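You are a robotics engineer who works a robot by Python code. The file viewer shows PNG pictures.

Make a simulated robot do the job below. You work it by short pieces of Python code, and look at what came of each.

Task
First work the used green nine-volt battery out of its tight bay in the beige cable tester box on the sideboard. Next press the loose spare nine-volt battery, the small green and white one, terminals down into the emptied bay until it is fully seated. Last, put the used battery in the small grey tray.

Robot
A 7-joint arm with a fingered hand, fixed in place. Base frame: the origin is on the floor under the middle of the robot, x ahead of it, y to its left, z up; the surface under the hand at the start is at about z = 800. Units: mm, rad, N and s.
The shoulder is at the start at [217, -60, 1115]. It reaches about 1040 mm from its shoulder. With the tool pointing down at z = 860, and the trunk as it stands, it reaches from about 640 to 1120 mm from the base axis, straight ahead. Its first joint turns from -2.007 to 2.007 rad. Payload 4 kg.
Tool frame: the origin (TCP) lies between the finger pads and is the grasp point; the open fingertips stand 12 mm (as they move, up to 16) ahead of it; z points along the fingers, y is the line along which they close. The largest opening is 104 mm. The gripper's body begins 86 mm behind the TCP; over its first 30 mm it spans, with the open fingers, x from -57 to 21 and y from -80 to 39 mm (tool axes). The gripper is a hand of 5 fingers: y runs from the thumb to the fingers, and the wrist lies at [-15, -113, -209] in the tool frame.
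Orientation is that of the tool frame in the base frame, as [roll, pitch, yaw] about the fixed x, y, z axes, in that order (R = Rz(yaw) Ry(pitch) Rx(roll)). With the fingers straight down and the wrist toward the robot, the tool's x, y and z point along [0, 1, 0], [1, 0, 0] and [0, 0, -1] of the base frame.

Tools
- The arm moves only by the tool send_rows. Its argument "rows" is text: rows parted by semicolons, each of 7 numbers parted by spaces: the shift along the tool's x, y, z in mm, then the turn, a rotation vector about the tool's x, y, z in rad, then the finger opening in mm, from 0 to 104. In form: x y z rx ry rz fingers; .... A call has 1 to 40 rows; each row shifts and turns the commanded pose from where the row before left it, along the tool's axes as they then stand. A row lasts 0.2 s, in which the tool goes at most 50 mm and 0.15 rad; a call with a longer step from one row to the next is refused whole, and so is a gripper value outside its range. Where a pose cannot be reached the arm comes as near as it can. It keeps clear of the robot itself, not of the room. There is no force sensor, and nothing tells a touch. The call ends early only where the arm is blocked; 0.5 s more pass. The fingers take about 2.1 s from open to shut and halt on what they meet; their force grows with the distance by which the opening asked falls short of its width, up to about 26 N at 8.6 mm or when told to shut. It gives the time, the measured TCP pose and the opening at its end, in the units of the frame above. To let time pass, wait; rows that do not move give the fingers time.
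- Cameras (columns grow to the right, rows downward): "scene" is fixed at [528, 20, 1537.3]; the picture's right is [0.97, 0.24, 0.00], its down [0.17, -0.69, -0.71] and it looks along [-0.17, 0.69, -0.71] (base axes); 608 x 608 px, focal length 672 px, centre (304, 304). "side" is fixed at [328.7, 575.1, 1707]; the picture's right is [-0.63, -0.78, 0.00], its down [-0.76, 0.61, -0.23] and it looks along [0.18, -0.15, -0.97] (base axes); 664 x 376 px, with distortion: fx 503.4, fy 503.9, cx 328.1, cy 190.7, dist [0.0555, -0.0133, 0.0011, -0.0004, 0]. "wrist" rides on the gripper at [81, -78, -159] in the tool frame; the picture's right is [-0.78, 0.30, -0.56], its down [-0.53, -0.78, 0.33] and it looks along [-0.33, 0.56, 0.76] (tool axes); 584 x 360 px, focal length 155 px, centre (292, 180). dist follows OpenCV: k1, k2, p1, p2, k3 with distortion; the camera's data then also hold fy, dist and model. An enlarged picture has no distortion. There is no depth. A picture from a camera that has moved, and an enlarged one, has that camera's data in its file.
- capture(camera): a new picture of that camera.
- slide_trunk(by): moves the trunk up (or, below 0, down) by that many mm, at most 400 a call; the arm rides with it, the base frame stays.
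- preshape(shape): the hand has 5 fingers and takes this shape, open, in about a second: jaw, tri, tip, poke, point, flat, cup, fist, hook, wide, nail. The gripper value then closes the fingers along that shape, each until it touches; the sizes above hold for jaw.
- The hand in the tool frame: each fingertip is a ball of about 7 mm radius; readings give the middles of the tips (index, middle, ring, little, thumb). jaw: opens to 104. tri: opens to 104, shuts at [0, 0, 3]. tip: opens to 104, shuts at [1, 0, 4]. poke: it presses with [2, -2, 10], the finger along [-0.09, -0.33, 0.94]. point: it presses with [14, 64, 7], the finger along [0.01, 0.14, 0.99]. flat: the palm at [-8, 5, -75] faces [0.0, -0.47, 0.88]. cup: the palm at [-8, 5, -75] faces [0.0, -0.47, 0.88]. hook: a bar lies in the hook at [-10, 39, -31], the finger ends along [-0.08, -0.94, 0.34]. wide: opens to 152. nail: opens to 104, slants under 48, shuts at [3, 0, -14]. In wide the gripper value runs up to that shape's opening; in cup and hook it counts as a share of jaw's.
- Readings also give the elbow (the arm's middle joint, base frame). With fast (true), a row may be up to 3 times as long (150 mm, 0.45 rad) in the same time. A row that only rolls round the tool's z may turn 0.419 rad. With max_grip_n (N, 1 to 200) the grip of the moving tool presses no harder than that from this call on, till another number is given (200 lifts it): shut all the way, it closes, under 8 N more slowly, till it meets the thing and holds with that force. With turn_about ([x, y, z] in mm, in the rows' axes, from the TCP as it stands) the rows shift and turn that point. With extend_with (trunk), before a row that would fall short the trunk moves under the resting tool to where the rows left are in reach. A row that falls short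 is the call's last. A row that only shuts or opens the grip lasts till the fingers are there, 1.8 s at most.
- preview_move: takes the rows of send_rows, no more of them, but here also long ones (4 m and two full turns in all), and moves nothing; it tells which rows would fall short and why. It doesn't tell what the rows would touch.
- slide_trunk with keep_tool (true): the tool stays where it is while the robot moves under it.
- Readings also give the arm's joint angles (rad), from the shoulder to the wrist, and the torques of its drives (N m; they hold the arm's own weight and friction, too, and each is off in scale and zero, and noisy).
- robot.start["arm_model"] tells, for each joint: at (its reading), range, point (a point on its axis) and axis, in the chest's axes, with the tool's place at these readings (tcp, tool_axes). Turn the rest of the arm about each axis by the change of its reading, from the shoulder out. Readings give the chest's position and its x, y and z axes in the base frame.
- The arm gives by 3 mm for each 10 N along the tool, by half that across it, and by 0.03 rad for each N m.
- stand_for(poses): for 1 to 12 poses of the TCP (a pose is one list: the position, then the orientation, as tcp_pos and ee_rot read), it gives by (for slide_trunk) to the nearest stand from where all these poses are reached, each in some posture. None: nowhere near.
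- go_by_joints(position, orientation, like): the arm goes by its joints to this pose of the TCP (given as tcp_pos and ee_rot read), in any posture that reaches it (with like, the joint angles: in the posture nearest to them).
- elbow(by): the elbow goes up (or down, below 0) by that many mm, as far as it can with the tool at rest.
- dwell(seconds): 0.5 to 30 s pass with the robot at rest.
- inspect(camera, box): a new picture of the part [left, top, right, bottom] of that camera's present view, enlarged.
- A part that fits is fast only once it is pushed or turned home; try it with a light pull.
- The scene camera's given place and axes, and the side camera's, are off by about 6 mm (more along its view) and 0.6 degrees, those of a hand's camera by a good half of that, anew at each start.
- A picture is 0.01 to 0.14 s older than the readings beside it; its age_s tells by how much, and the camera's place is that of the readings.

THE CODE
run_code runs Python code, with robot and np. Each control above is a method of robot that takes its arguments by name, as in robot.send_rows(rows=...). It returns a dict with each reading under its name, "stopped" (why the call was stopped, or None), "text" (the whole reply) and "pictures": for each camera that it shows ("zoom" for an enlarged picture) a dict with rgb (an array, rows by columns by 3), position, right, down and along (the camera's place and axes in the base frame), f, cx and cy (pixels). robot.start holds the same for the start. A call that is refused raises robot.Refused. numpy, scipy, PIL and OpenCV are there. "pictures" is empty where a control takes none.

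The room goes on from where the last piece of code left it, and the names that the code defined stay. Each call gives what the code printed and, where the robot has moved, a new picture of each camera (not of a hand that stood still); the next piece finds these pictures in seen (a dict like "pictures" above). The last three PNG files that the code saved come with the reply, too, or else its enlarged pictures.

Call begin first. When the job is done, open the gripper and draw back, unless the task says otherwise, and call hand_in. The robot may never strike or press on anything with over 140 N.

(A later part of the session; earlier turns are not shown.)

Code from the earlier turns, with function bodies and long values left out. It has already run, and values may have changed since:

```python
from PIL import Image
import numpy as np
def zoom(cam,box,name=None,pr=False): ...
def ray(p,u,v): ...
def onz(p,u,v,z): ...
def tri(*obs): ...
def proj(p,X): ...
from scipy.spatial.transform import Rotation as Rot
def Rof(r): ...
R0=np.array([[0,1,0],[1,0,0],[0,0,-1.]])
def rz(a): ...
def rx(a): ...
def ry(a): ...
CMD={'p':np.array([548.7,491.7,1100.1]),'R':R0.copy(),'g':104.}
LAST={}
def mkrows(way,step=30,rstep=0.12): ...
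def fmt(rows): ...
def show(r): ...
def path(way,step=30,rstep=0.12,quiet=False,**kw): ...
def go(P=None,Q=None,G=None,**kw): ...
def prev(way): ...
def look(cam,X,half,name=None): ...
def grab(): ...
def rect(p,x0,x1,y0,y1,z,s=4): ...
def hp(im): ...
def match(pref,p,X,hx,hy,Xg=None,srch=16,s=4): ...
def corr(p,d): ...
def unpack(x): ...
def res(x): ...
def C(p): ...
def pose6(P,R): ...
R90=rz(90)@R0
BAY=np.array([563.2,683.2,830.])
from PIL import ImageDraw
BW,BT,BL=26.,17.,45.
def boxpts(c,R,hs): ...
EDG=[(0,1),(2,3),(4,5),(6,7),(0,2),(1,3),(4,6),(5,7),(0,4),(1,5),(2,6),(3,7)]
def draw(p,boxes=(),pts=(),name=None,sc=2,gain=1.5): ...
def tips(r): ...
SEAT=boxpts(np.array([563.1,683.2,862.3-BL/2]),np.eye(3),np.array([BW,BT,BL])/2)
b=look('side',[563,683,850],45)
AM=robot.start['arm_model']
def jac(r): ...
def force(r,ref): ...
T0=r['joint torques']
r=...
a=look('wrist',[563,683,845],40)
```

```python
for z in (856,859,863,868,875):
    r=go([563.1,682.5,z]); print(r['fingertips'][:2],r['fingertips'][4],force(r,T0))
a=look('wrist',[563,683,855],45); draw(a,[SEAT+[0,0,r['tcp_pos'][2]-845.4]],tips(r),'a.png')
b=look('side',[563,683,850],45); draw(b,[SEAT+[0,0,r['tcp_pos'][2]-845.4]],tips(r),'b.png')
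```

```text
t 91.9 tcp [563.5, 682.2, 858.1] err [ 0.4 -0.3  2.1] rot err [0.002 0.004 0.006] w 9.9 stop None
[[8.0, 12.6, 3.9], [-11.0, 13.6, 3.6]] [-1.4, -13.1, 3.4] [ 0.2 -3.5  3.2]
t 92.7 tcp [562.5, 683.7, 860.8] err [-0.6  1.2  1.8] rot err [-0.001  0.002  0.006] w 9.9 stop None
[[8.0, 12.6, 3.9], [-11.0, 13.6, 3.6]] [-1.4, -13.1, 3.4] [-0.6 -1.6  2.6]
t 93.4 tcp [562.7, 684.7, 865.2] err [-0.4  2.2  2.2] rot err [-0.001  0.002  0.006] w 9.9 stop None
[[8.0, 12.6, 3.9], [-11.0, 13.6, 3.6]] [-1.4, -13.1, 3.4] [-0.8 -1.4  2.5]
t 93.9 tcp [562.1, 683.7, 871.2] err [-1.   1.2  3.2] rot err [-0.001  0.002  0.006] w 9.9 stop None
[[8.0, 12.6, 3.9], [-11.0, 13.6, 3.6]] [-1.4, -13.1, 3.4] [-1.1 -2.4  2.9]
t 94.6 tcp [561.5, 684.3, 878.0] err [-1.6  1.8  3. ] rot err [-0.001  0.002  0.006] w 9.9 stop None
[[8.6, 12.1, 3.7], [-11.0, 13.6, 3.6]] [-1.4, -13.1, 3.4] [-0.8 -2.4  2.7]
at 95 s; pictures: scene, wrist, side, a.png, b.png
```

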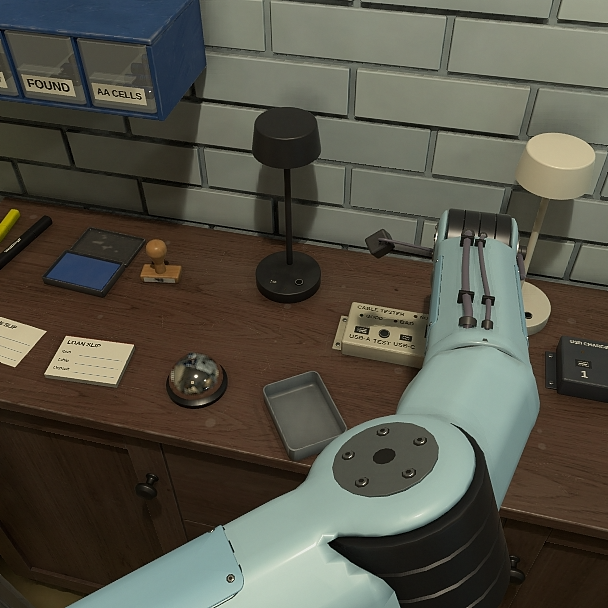

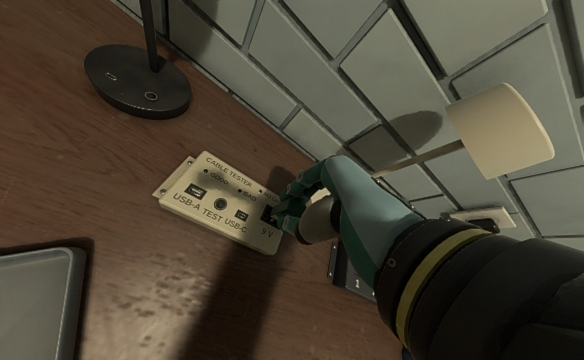

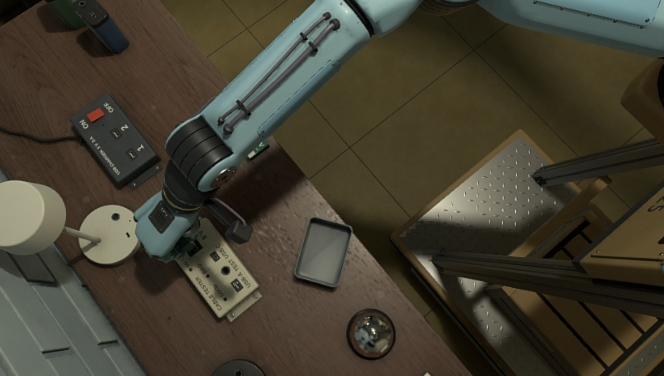

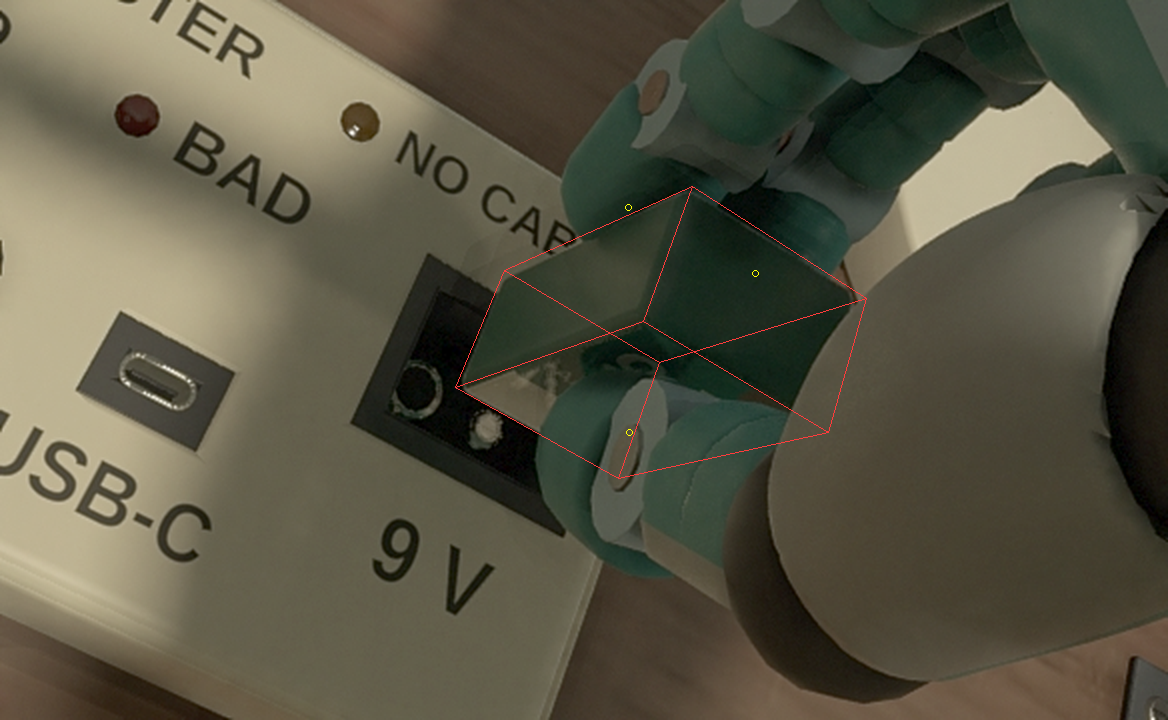

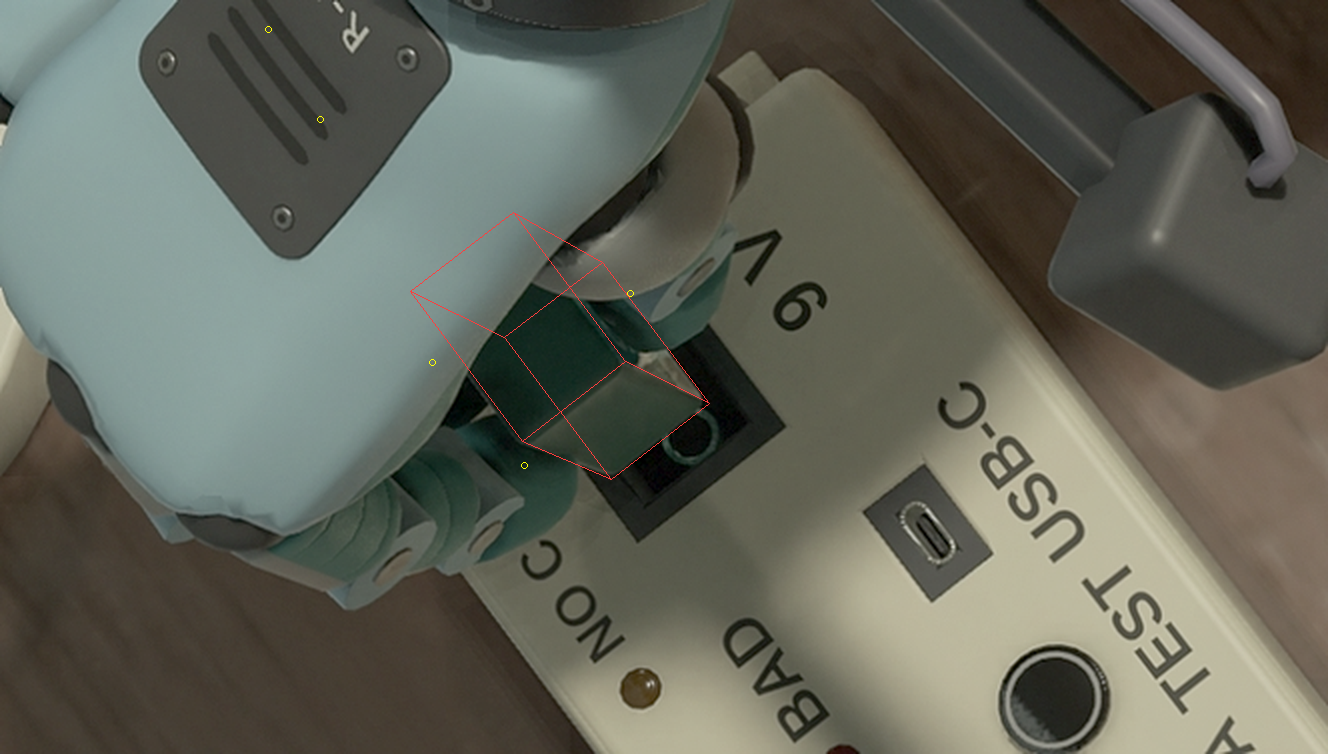

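```python
r=path([([563,682,900],None,None),([530,575,900],None,None),([530,575,845],None,None)],step=15)
T0=r['joint torques']
def held(r,ct,Rt): return boxpts(np.array(r['tcp_pos'])+Rof(r)@ct,Rof(r)@Rt,np.array([BW,BT,BL])/2)
ctU=R90.T@(np.array([563.1,683.2,862.3-BL/2])-np.array([563.1,683.0,845.6])); RtU=R90.T
a=look('wrist',[530,575,830],45); draw(a,[held(r,ctU,RtU)],tips(r),'a.png')
b=look('side',BAY,40); draw(b,name='b.png')
c=look('side',[640,500,810],35); draw(c,name='c.png')
```

```text
t 97.9 tcp [527.8, 574.2, 847.6] err [-2.2 -0.8  2.6] rot err [-0.001  0.004  0.006] w 10.9 stop None
at 98 s; pictures: scene, wrist, side, a.png, b.png, c.png
```

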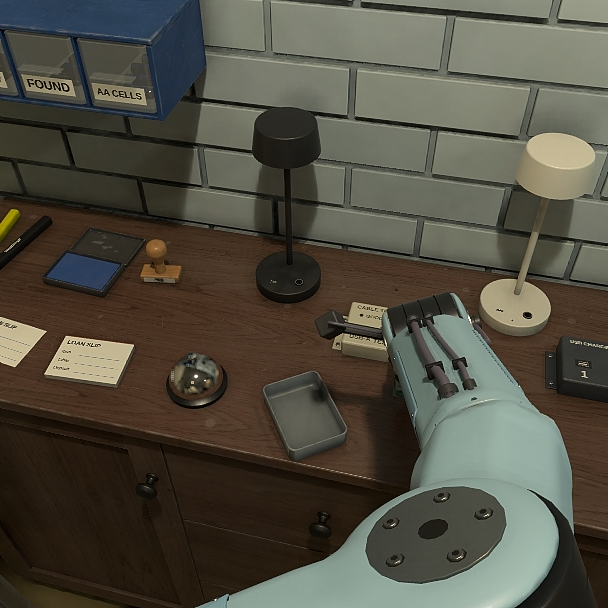

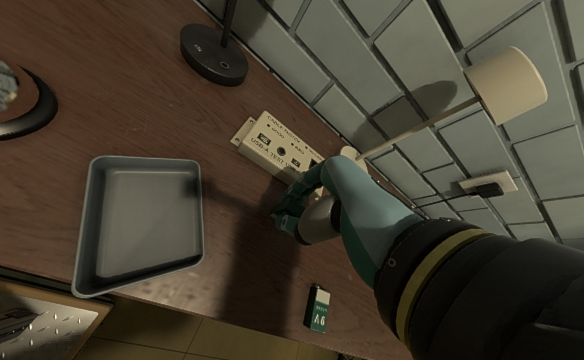

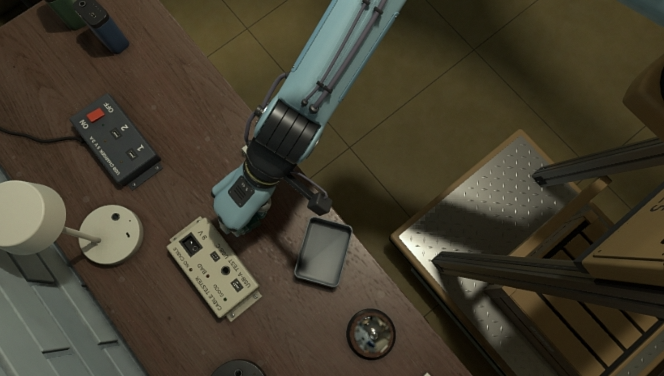

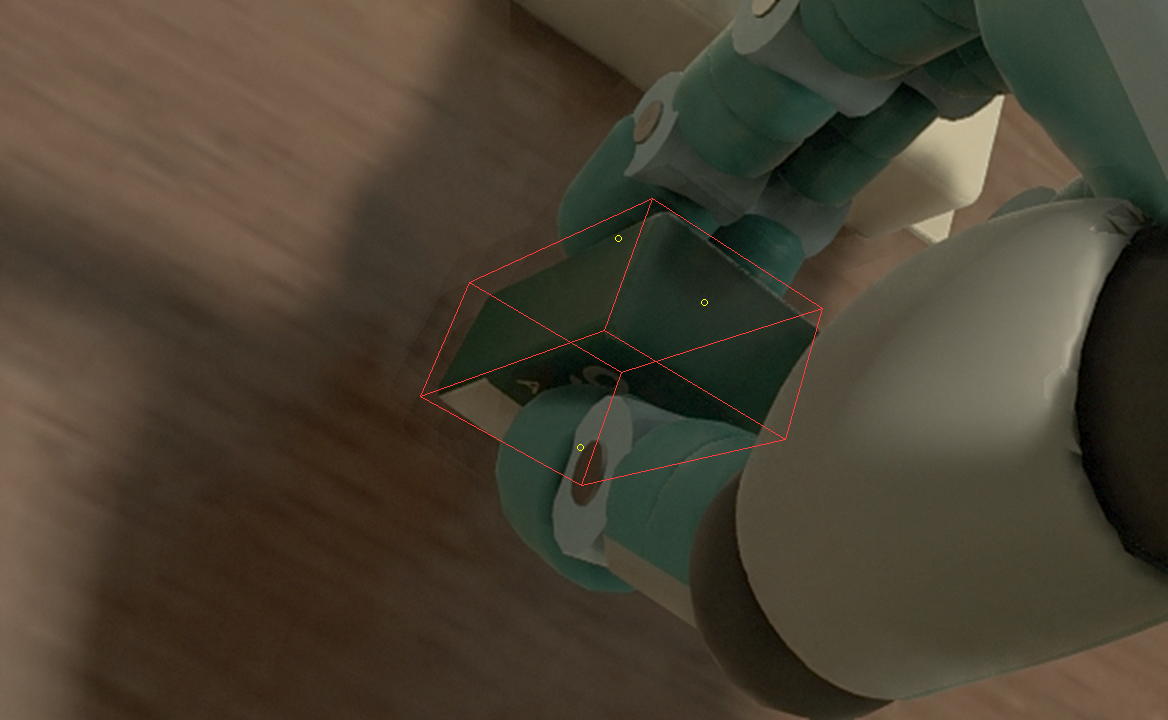

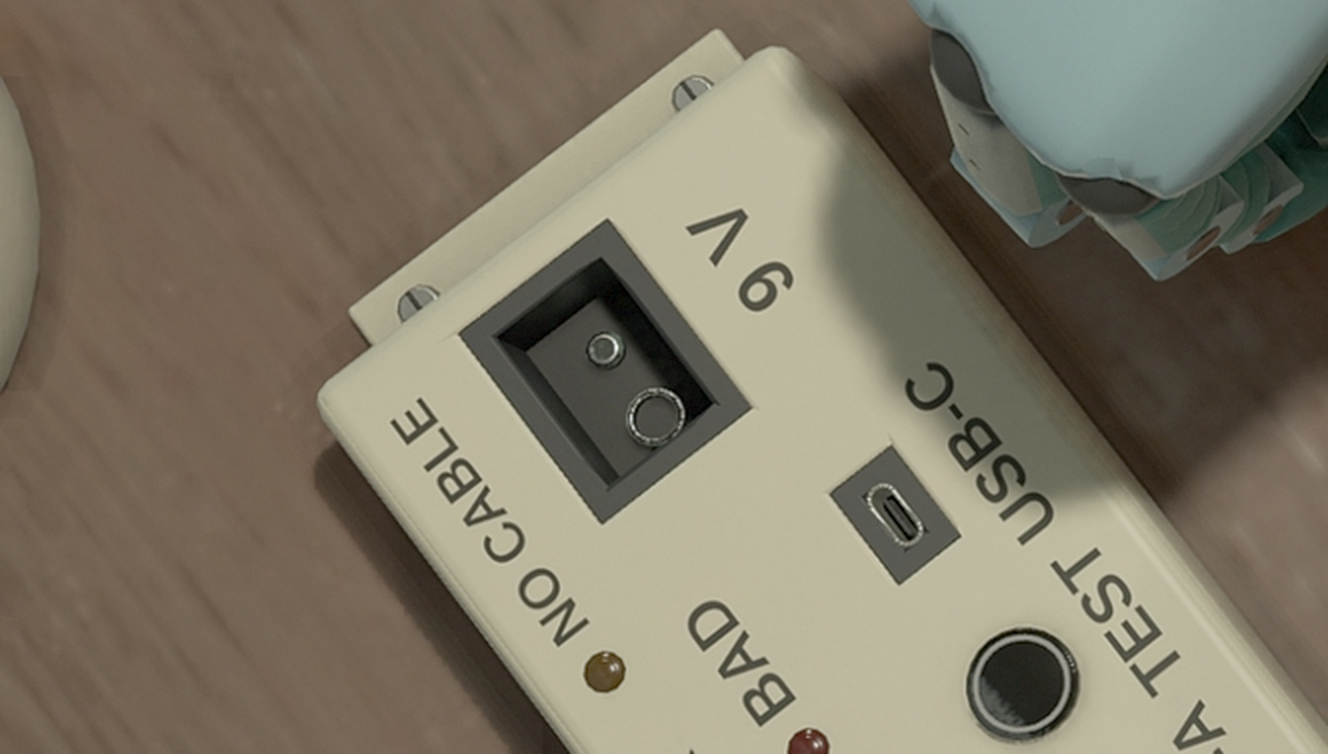

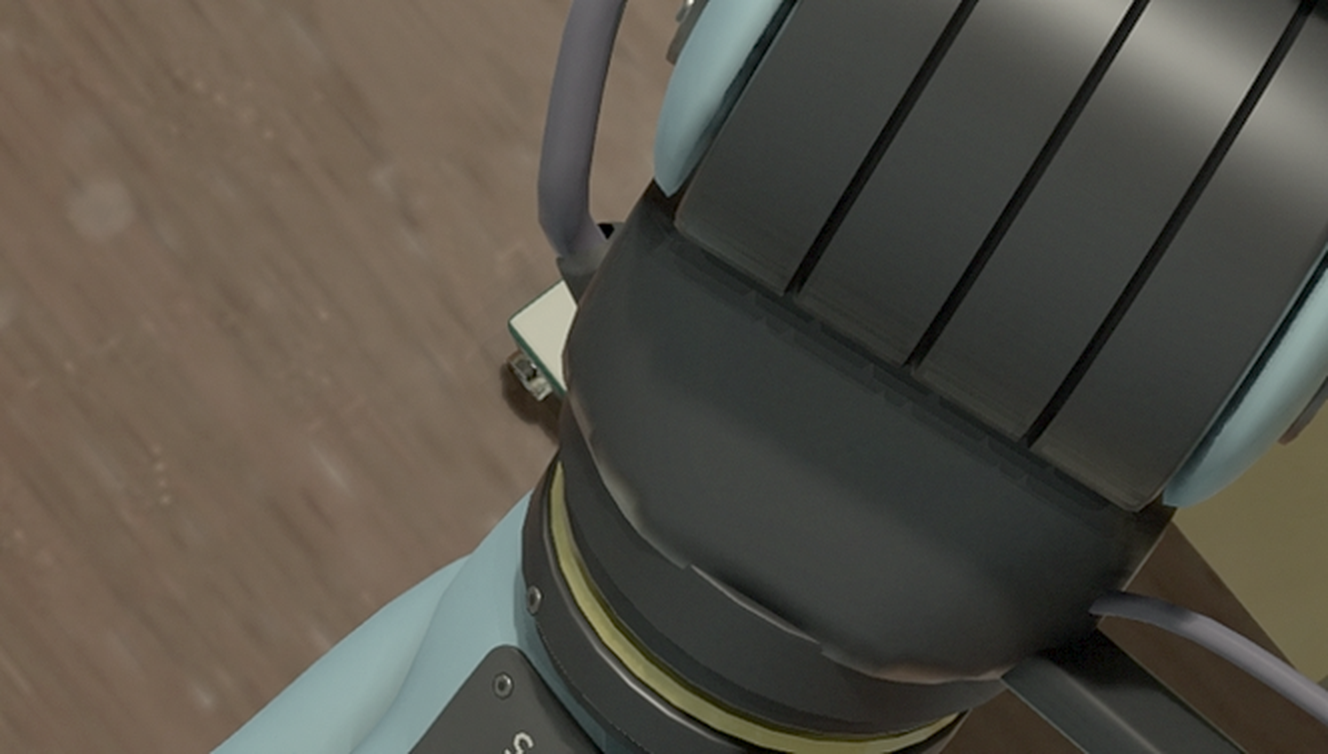

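```python
BAYZ=b
for z in (837,832,830,828.5,827):
    r=go([530,575,z]); f=force(r,T0); print(f, r['fingertips'][0],r['fingertips'][4])
    if f[2]<-4: break
a=look('wrist',[530,575,820],45); draw(a,[held(r,ctU,RtU)],tips(r),'a.png')
```

```text
t 98.5 tcp [530.3, 575.7, 840.8] err [0.3 0.7 3.8] rot err [-0.002  0.002  0.008] w 10.4 stop None
[ 0.9  2.8 -2.7] [6.0, 12.9, 3.5] [0.8, -13.5, 3.4]
t 99.1 tcp [530.2, 574.6, 834.8] err [ 0.2 -0.4  2.8] rot err [-0.002  0.003  0.006] w 10.3 stop None
[ 0.8  2.7 -2.3] [6.0, 12.9, 3.5] [0.8, -13.5, 3.4]
t 99.8 tcp [529.8, 575.2, 833.7] err [-0.2  0.2  3.7] rot err [-0.002  0.003  0.006] w 10.6 stop None
[ 0.1 -1.  -0.1] [6.0, 12.9, 3.5] [0.0, -14.1, 2.8]
t 100.4 tcp [529.7, 575.2, 830.4] err [-0.3  0.2  1.9] rot err [-0.002  0.003  0.006] w 10.6 stop None
[ 0.5  2.8 -4.3] [6.0, 12.9, 3.5] [0.0, -14.1, 2.8]
at 100 s; pictures: scene, wrist, side, a.png
```

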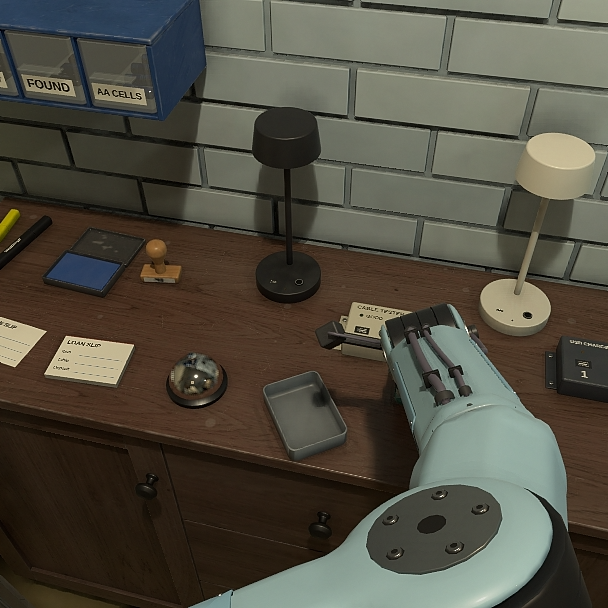

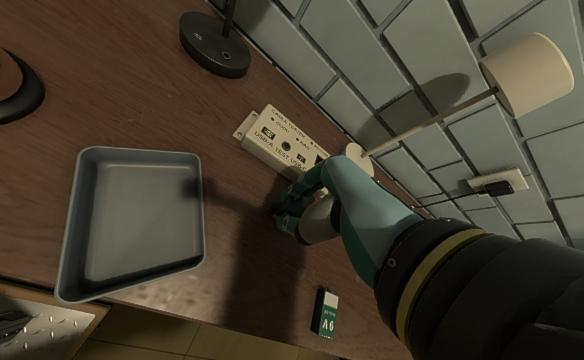

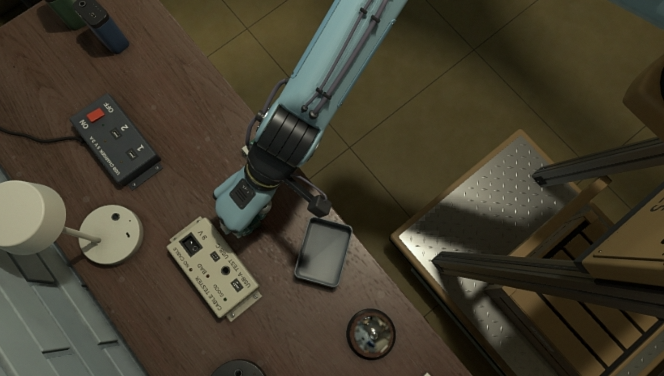

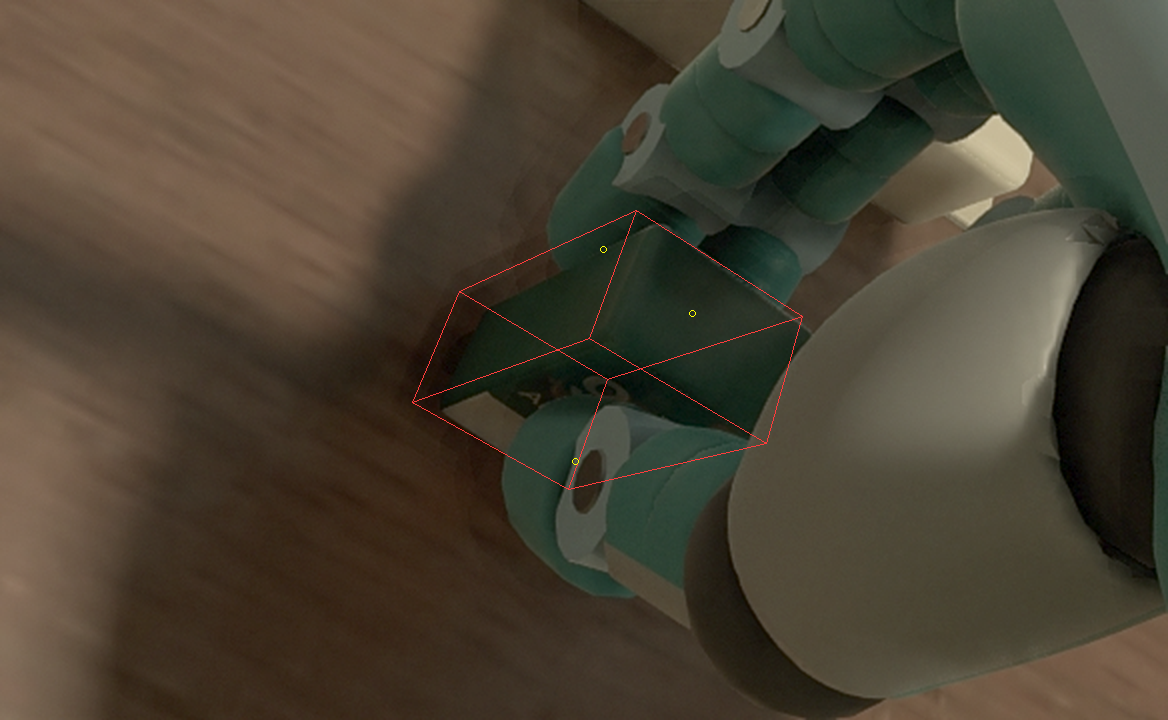

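```python
ims=[]
for z in (827,825.5):
    r=go([530,575,z]); f=force(r,T0); print(f, r['fingertips'][0],r['fingertips'][4])
    a=look('wrist',[530,575,820],45); ims.append(draw(a,[held(r,ctU,RtU)],tips(r)))
    if f[2]<-7: break
ims[0].save('a.png'); ims[-1].save('b.png')
```

```text
t 100.9 tcp [529.8, 575.3, 830.1] err [-0.2  0.3  3.1] rot err [-0.001  0.003  0.006] w 10.6 stop None
[-0.6 -1.2 -5.3] [6.0, 12.9, 3.5] [-0.9, -13.6, 1.8]
t 101.3 tcp [530.2, 575.2, 831.2] err [0.2 0.2 5.7] rot err [-0.001  0.003  0.006] w 10.9 stop None
[  0.3   2.  -10.3] [5.9, 11.7, 3.8] [-2.3, -13.1, 2.0]
at 101 s; pictures: scene, wrist, side, a.png, b.png
```

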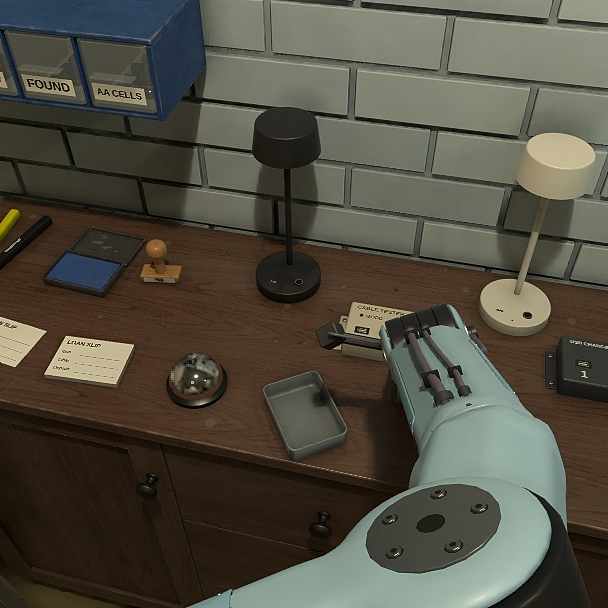

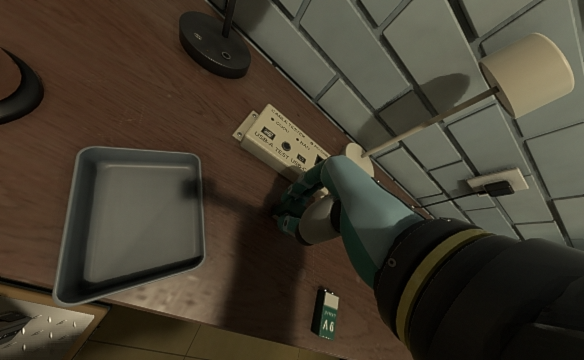

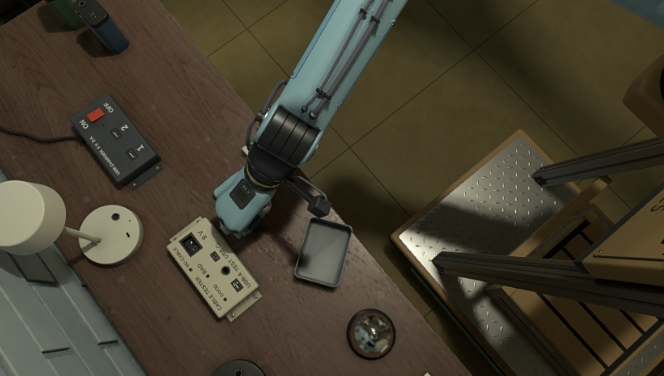

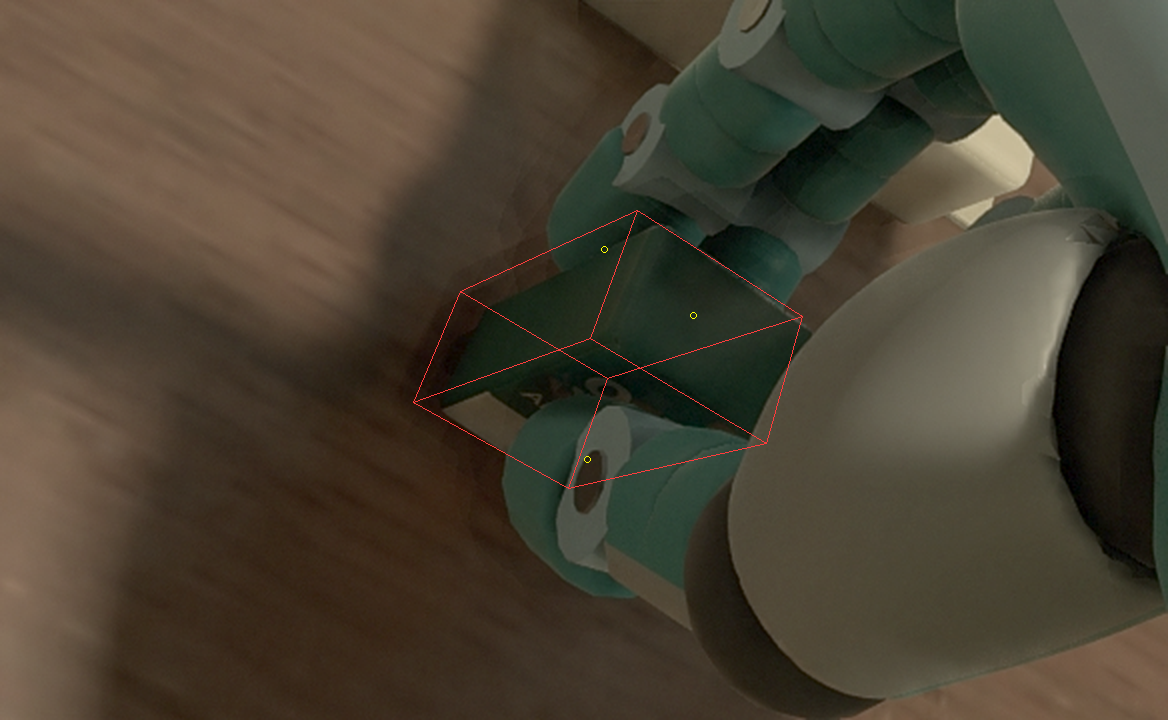

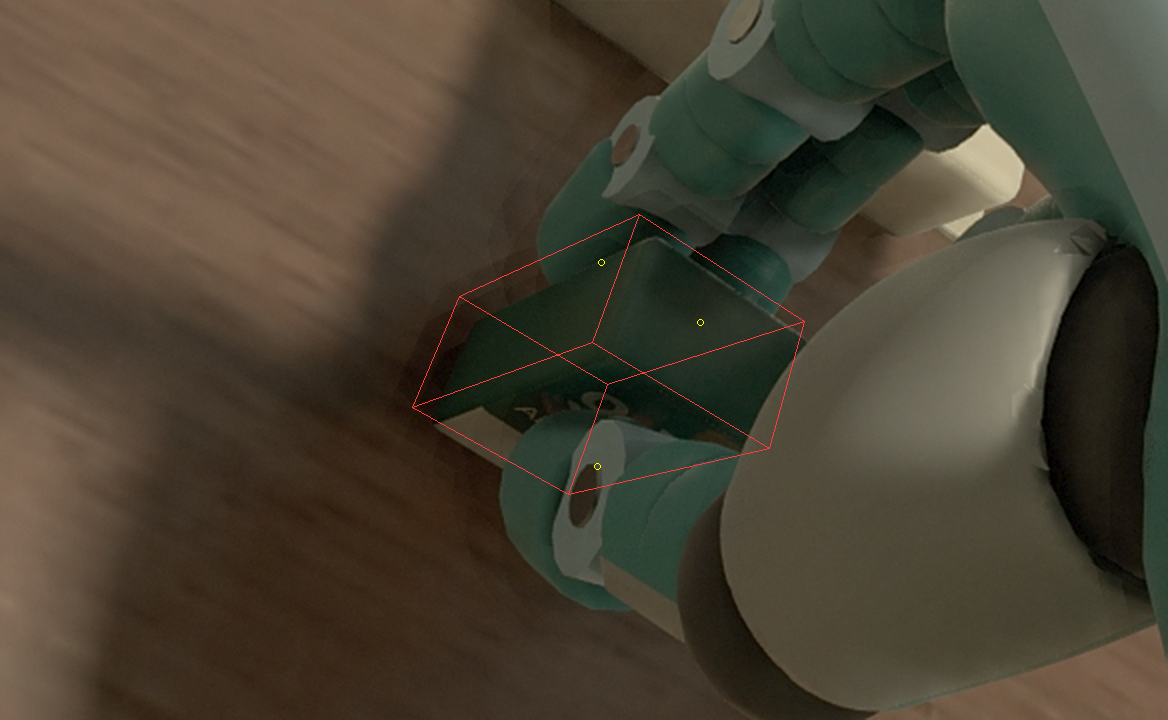

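```python
r=go([530,575,828.3]); print(force(r,T0))
r=path([(None,None,g) for g in (6,10,14,18,22)]); print(r['fingertips'])
r=robot.dwell(seconds=0.7); LAST.update(r); show(r)
a=look('wrist',[530,575,820],45); draw(a,[held(r,ctU,RtU)],tips(r),'a.png')
```

```text
t 101.7 tcp [530.1, 575.0, 831.3] err [0.1 0.  3. ] rot err [-0.001  0.003  0.006] w 10.8 stop None
[-0.3 -1.5 -4.4]
t 103.5 tcp [529.9, 576.1, 829.1] err [-0.1  1.1  0.8] rot err [-0.002  0.003  0.006] w 22.2 stop None
[[8.1, 17.8, 3.8], [-8.7, 18.3, 3.9], [-25.1, -8.2, -58.0], [-35.1, -8.0, -62.8], [-1.3, -18.9, 2.6]]
t 104.2 tcp [529.9, 576.1, 829.1] err [-0.1  1.1  0.8] rot err [-0.002  0.003  0.006] w 21.8 stop None
at 104 s; pictures: scene, wrist, side, a.png
```

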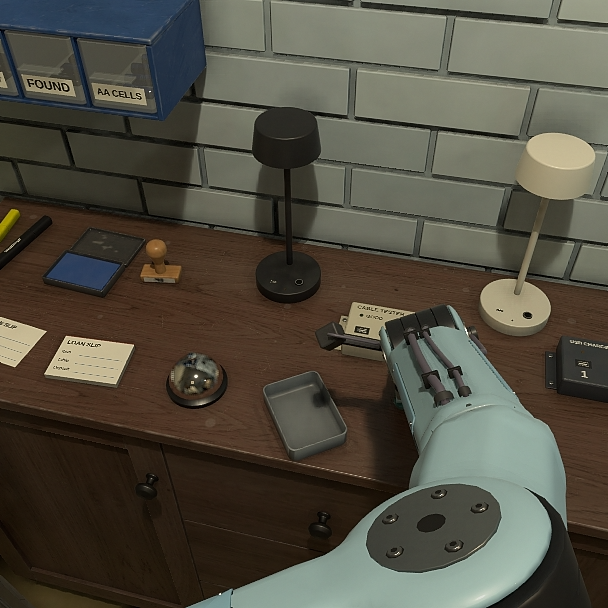

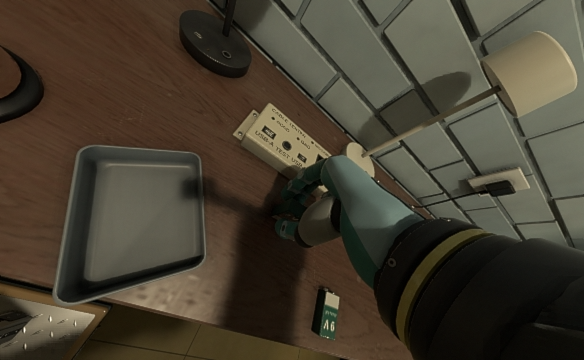

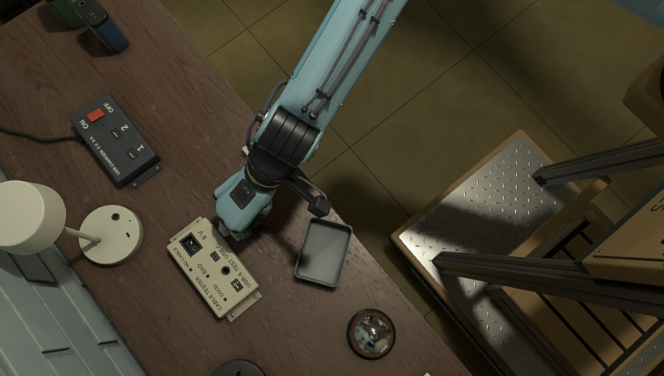

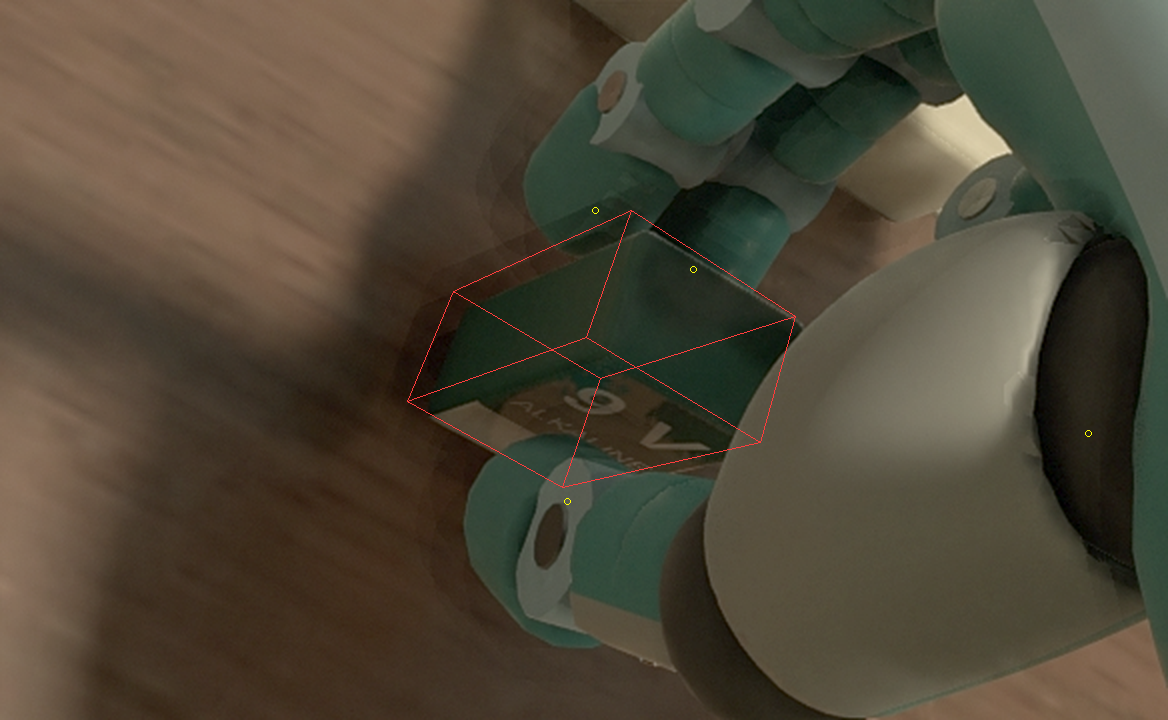

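```python
r=path([(None,None,g) for g in (28,36,50)])
a=look('wrist',[530,575,820],45); draw(a,[],tips(r),'a.png')
r=go([530,575,920],step=12)
r=go([660,450,900],R0)
b=look('wrist',[640,500,810],30); draw(b,name='b.png',gain=1.8)
c=look('scene',[533,575,825],40); draw(c,name='c.png',sc=1); UZ1=c
UZ2=look('side',[533,575,825],40)
```

```text
t 106.0 tcp [529.9, 576.1, 829.1] err [-0.1  1.1  0.8] rot err [-0.002  0.003  0.006] w 48.2 stop None
t 108.2 tcp [529.3, 576.9, 922.2] err [-0.7  1.9  2.2] rot err [-0.003  0.003  0.007] w 48.3 stop None
t 111.4 tcp [658.7, 449.1, 903.3] err [-1.3 -0.9  3.3] rot err [0.005 0.004 0.004] w 48.3 stop None
at 111 s; pictures: scene, wrist, side, a.png, b.png, c.png
```

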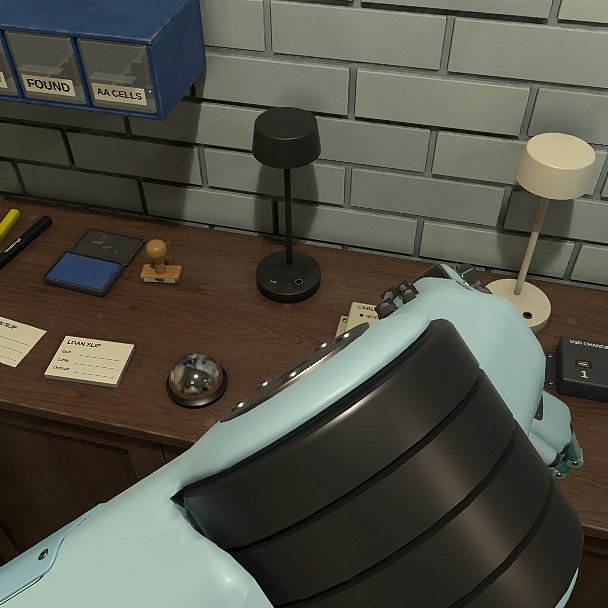

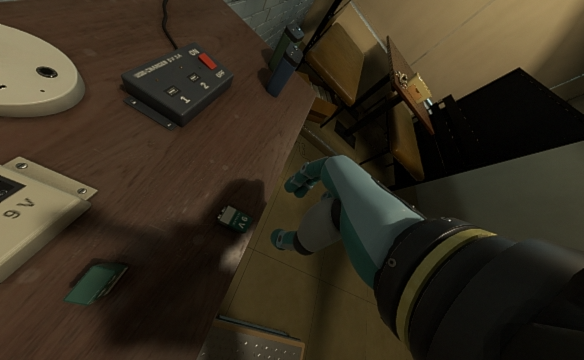

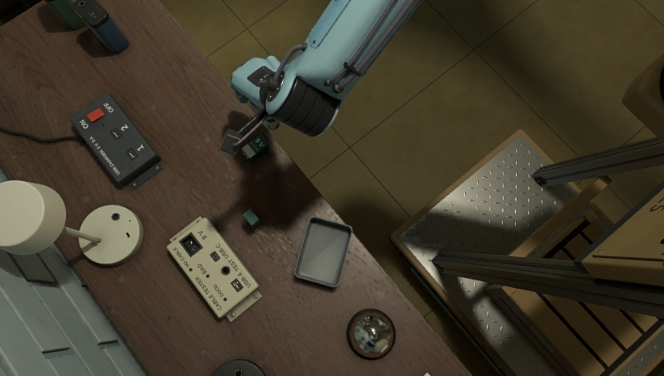

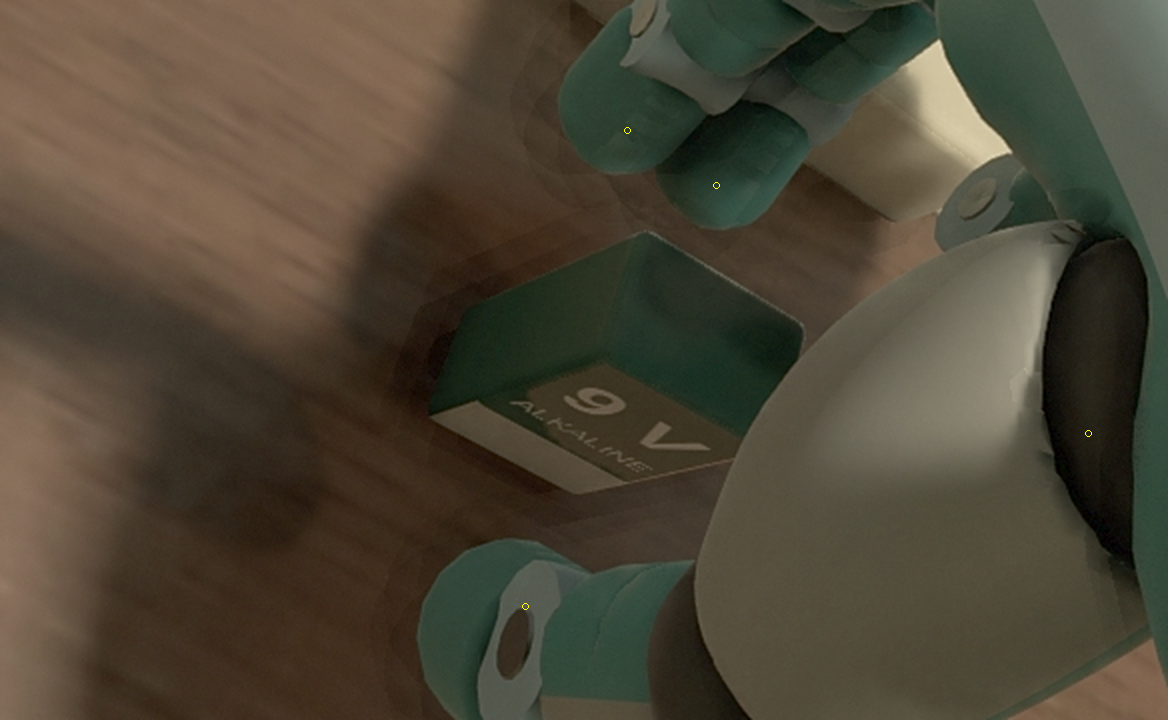

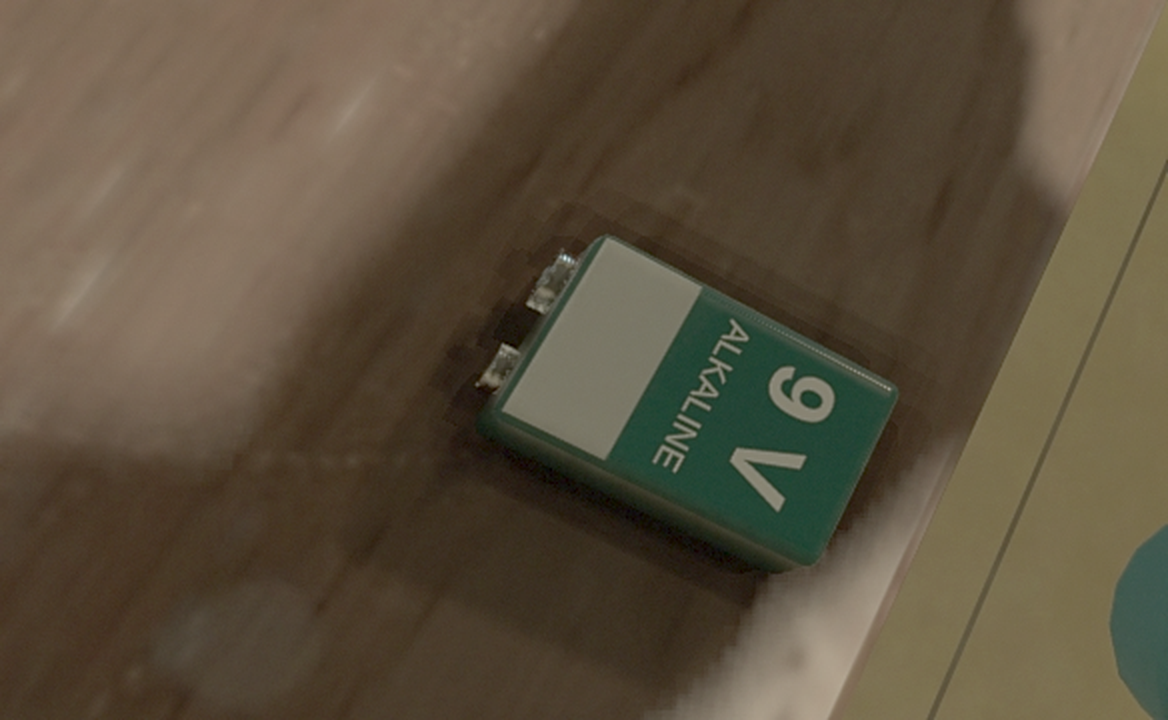

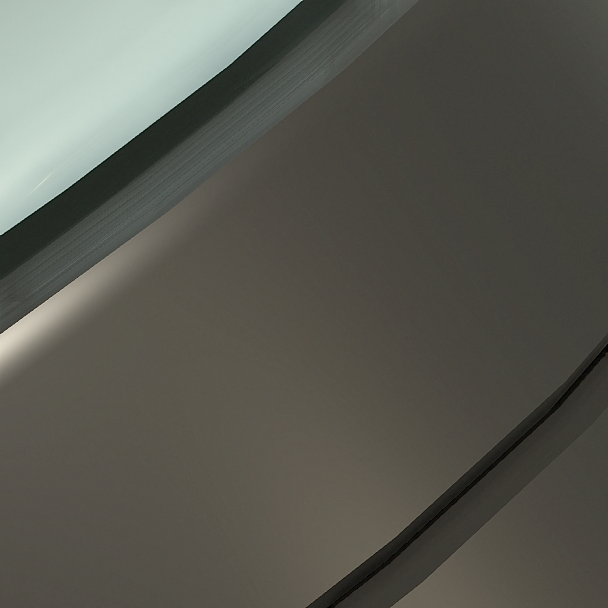

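```python
SPZ=b
print([onz(C(b),u/2,v/2,817).round(1) for u,v in [(607,236),(898,388),(818,562),(500,412)]])
print('edge',[onz(C(b),u/2,v/2,799).round(1) for u,v in [(1160,15),(830,718)]])
print('terminals',[onz(C(b),u/2,v/2,808.5).round(1) for u,v in [(560,250),(526,304),(503,345),(477,385)]])
RP=rz(180)@rx(-45)@R0
path([([640,470,930],rz(90)@R0,48),([640,470,930],rz(179)@R0,48)])
r=robot.preshape(shape='tip')
TIP=np.array([-0.3,0,3.7])
def servo(Pt,Q=None,n=2,tol=0.6,**kw):
    Pt=np.array(Pt,float); Q=CMD['R'] if Q is None else Q
    off=np.array(LAST['tcp_pos'])-CMD['p']
    r=go(Pt-off,Q,quiet=True,**kw)
    for i in range(n):
        e=np.array(r['tcp_pos'])-Pt
        if np.abs(e).max()<tol: break
        r=go(CMD['p']-0.8*e,quiet=True,**kw)
    print('servo miss',(np.array(r['tcp_pos'])-Pt).round(1)); show(r)
    return r
r=go([640.3,465,870],RP,50)
r=servo(np.array([640.3,480,835])-RP@TIP,step=10)
print(tips(r).round(1),r['joint angles'],r['elbow'])
SPB=boxpts(np.array([640.3,487.7,808.5]),np.eye(3),np.array([13,22.5,8.5]))
a=look('wrist',[640,485,820],50); draw(a,[SPB],tips(r),'a.png')
b=look('side',[640,485,820],60); draw(b,[SPB],tips(r),'b.png')
```

```text
[array([653.1, 508.9, 817. ]), array([653.3, 465.2, 817. ]), array([628.8, 464.6, 817. ]), array([628.3, 508.8, 817. ])]
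edge [array([735.1, 447.6, 799. ]), array([615.1, 448.8, 799. ])]
terminals [array([651. , 512.3, 808.5]), array([643. , 512.3, 808.5]), array([637.3, 512. , 808.5]), array([631.6, 512.2, 808.5])]
t 117.4 tcp [640.0, 469.5, 931.9] err [-0.  -0.5  1.9] rot err [-0.002 -0.002  0.003] w 48.1 stop None
t 120.4 tcp [639.9, 465.4, 873.3] err [-0.4  0.4  3.3] rot err [ 0.004 -0.003 -0.001] w 50.0 stop None
servo miss [-1.2 -0.3 -1.1]
t 123.1 tcp [639.1, 476.9, 836.3] err [-0.4  0.   2. ] rot err [-0.    -0.004 -0.002] w 50.0 stop None
[[607.  479.7 833.7]
 [642.1 449.4 876.8]
 [645.5 456.3 893.1]
 [646.5 458.9 905.8]
 [673.  478.8 834.7]] [-0.009, 1.878, 1.695, 1.34, -1.009, 1.187, -2.257] [620.7, -14.4, 992.3]
at 123 s; pictures: scene, wrist, side, a.png, b.png
```

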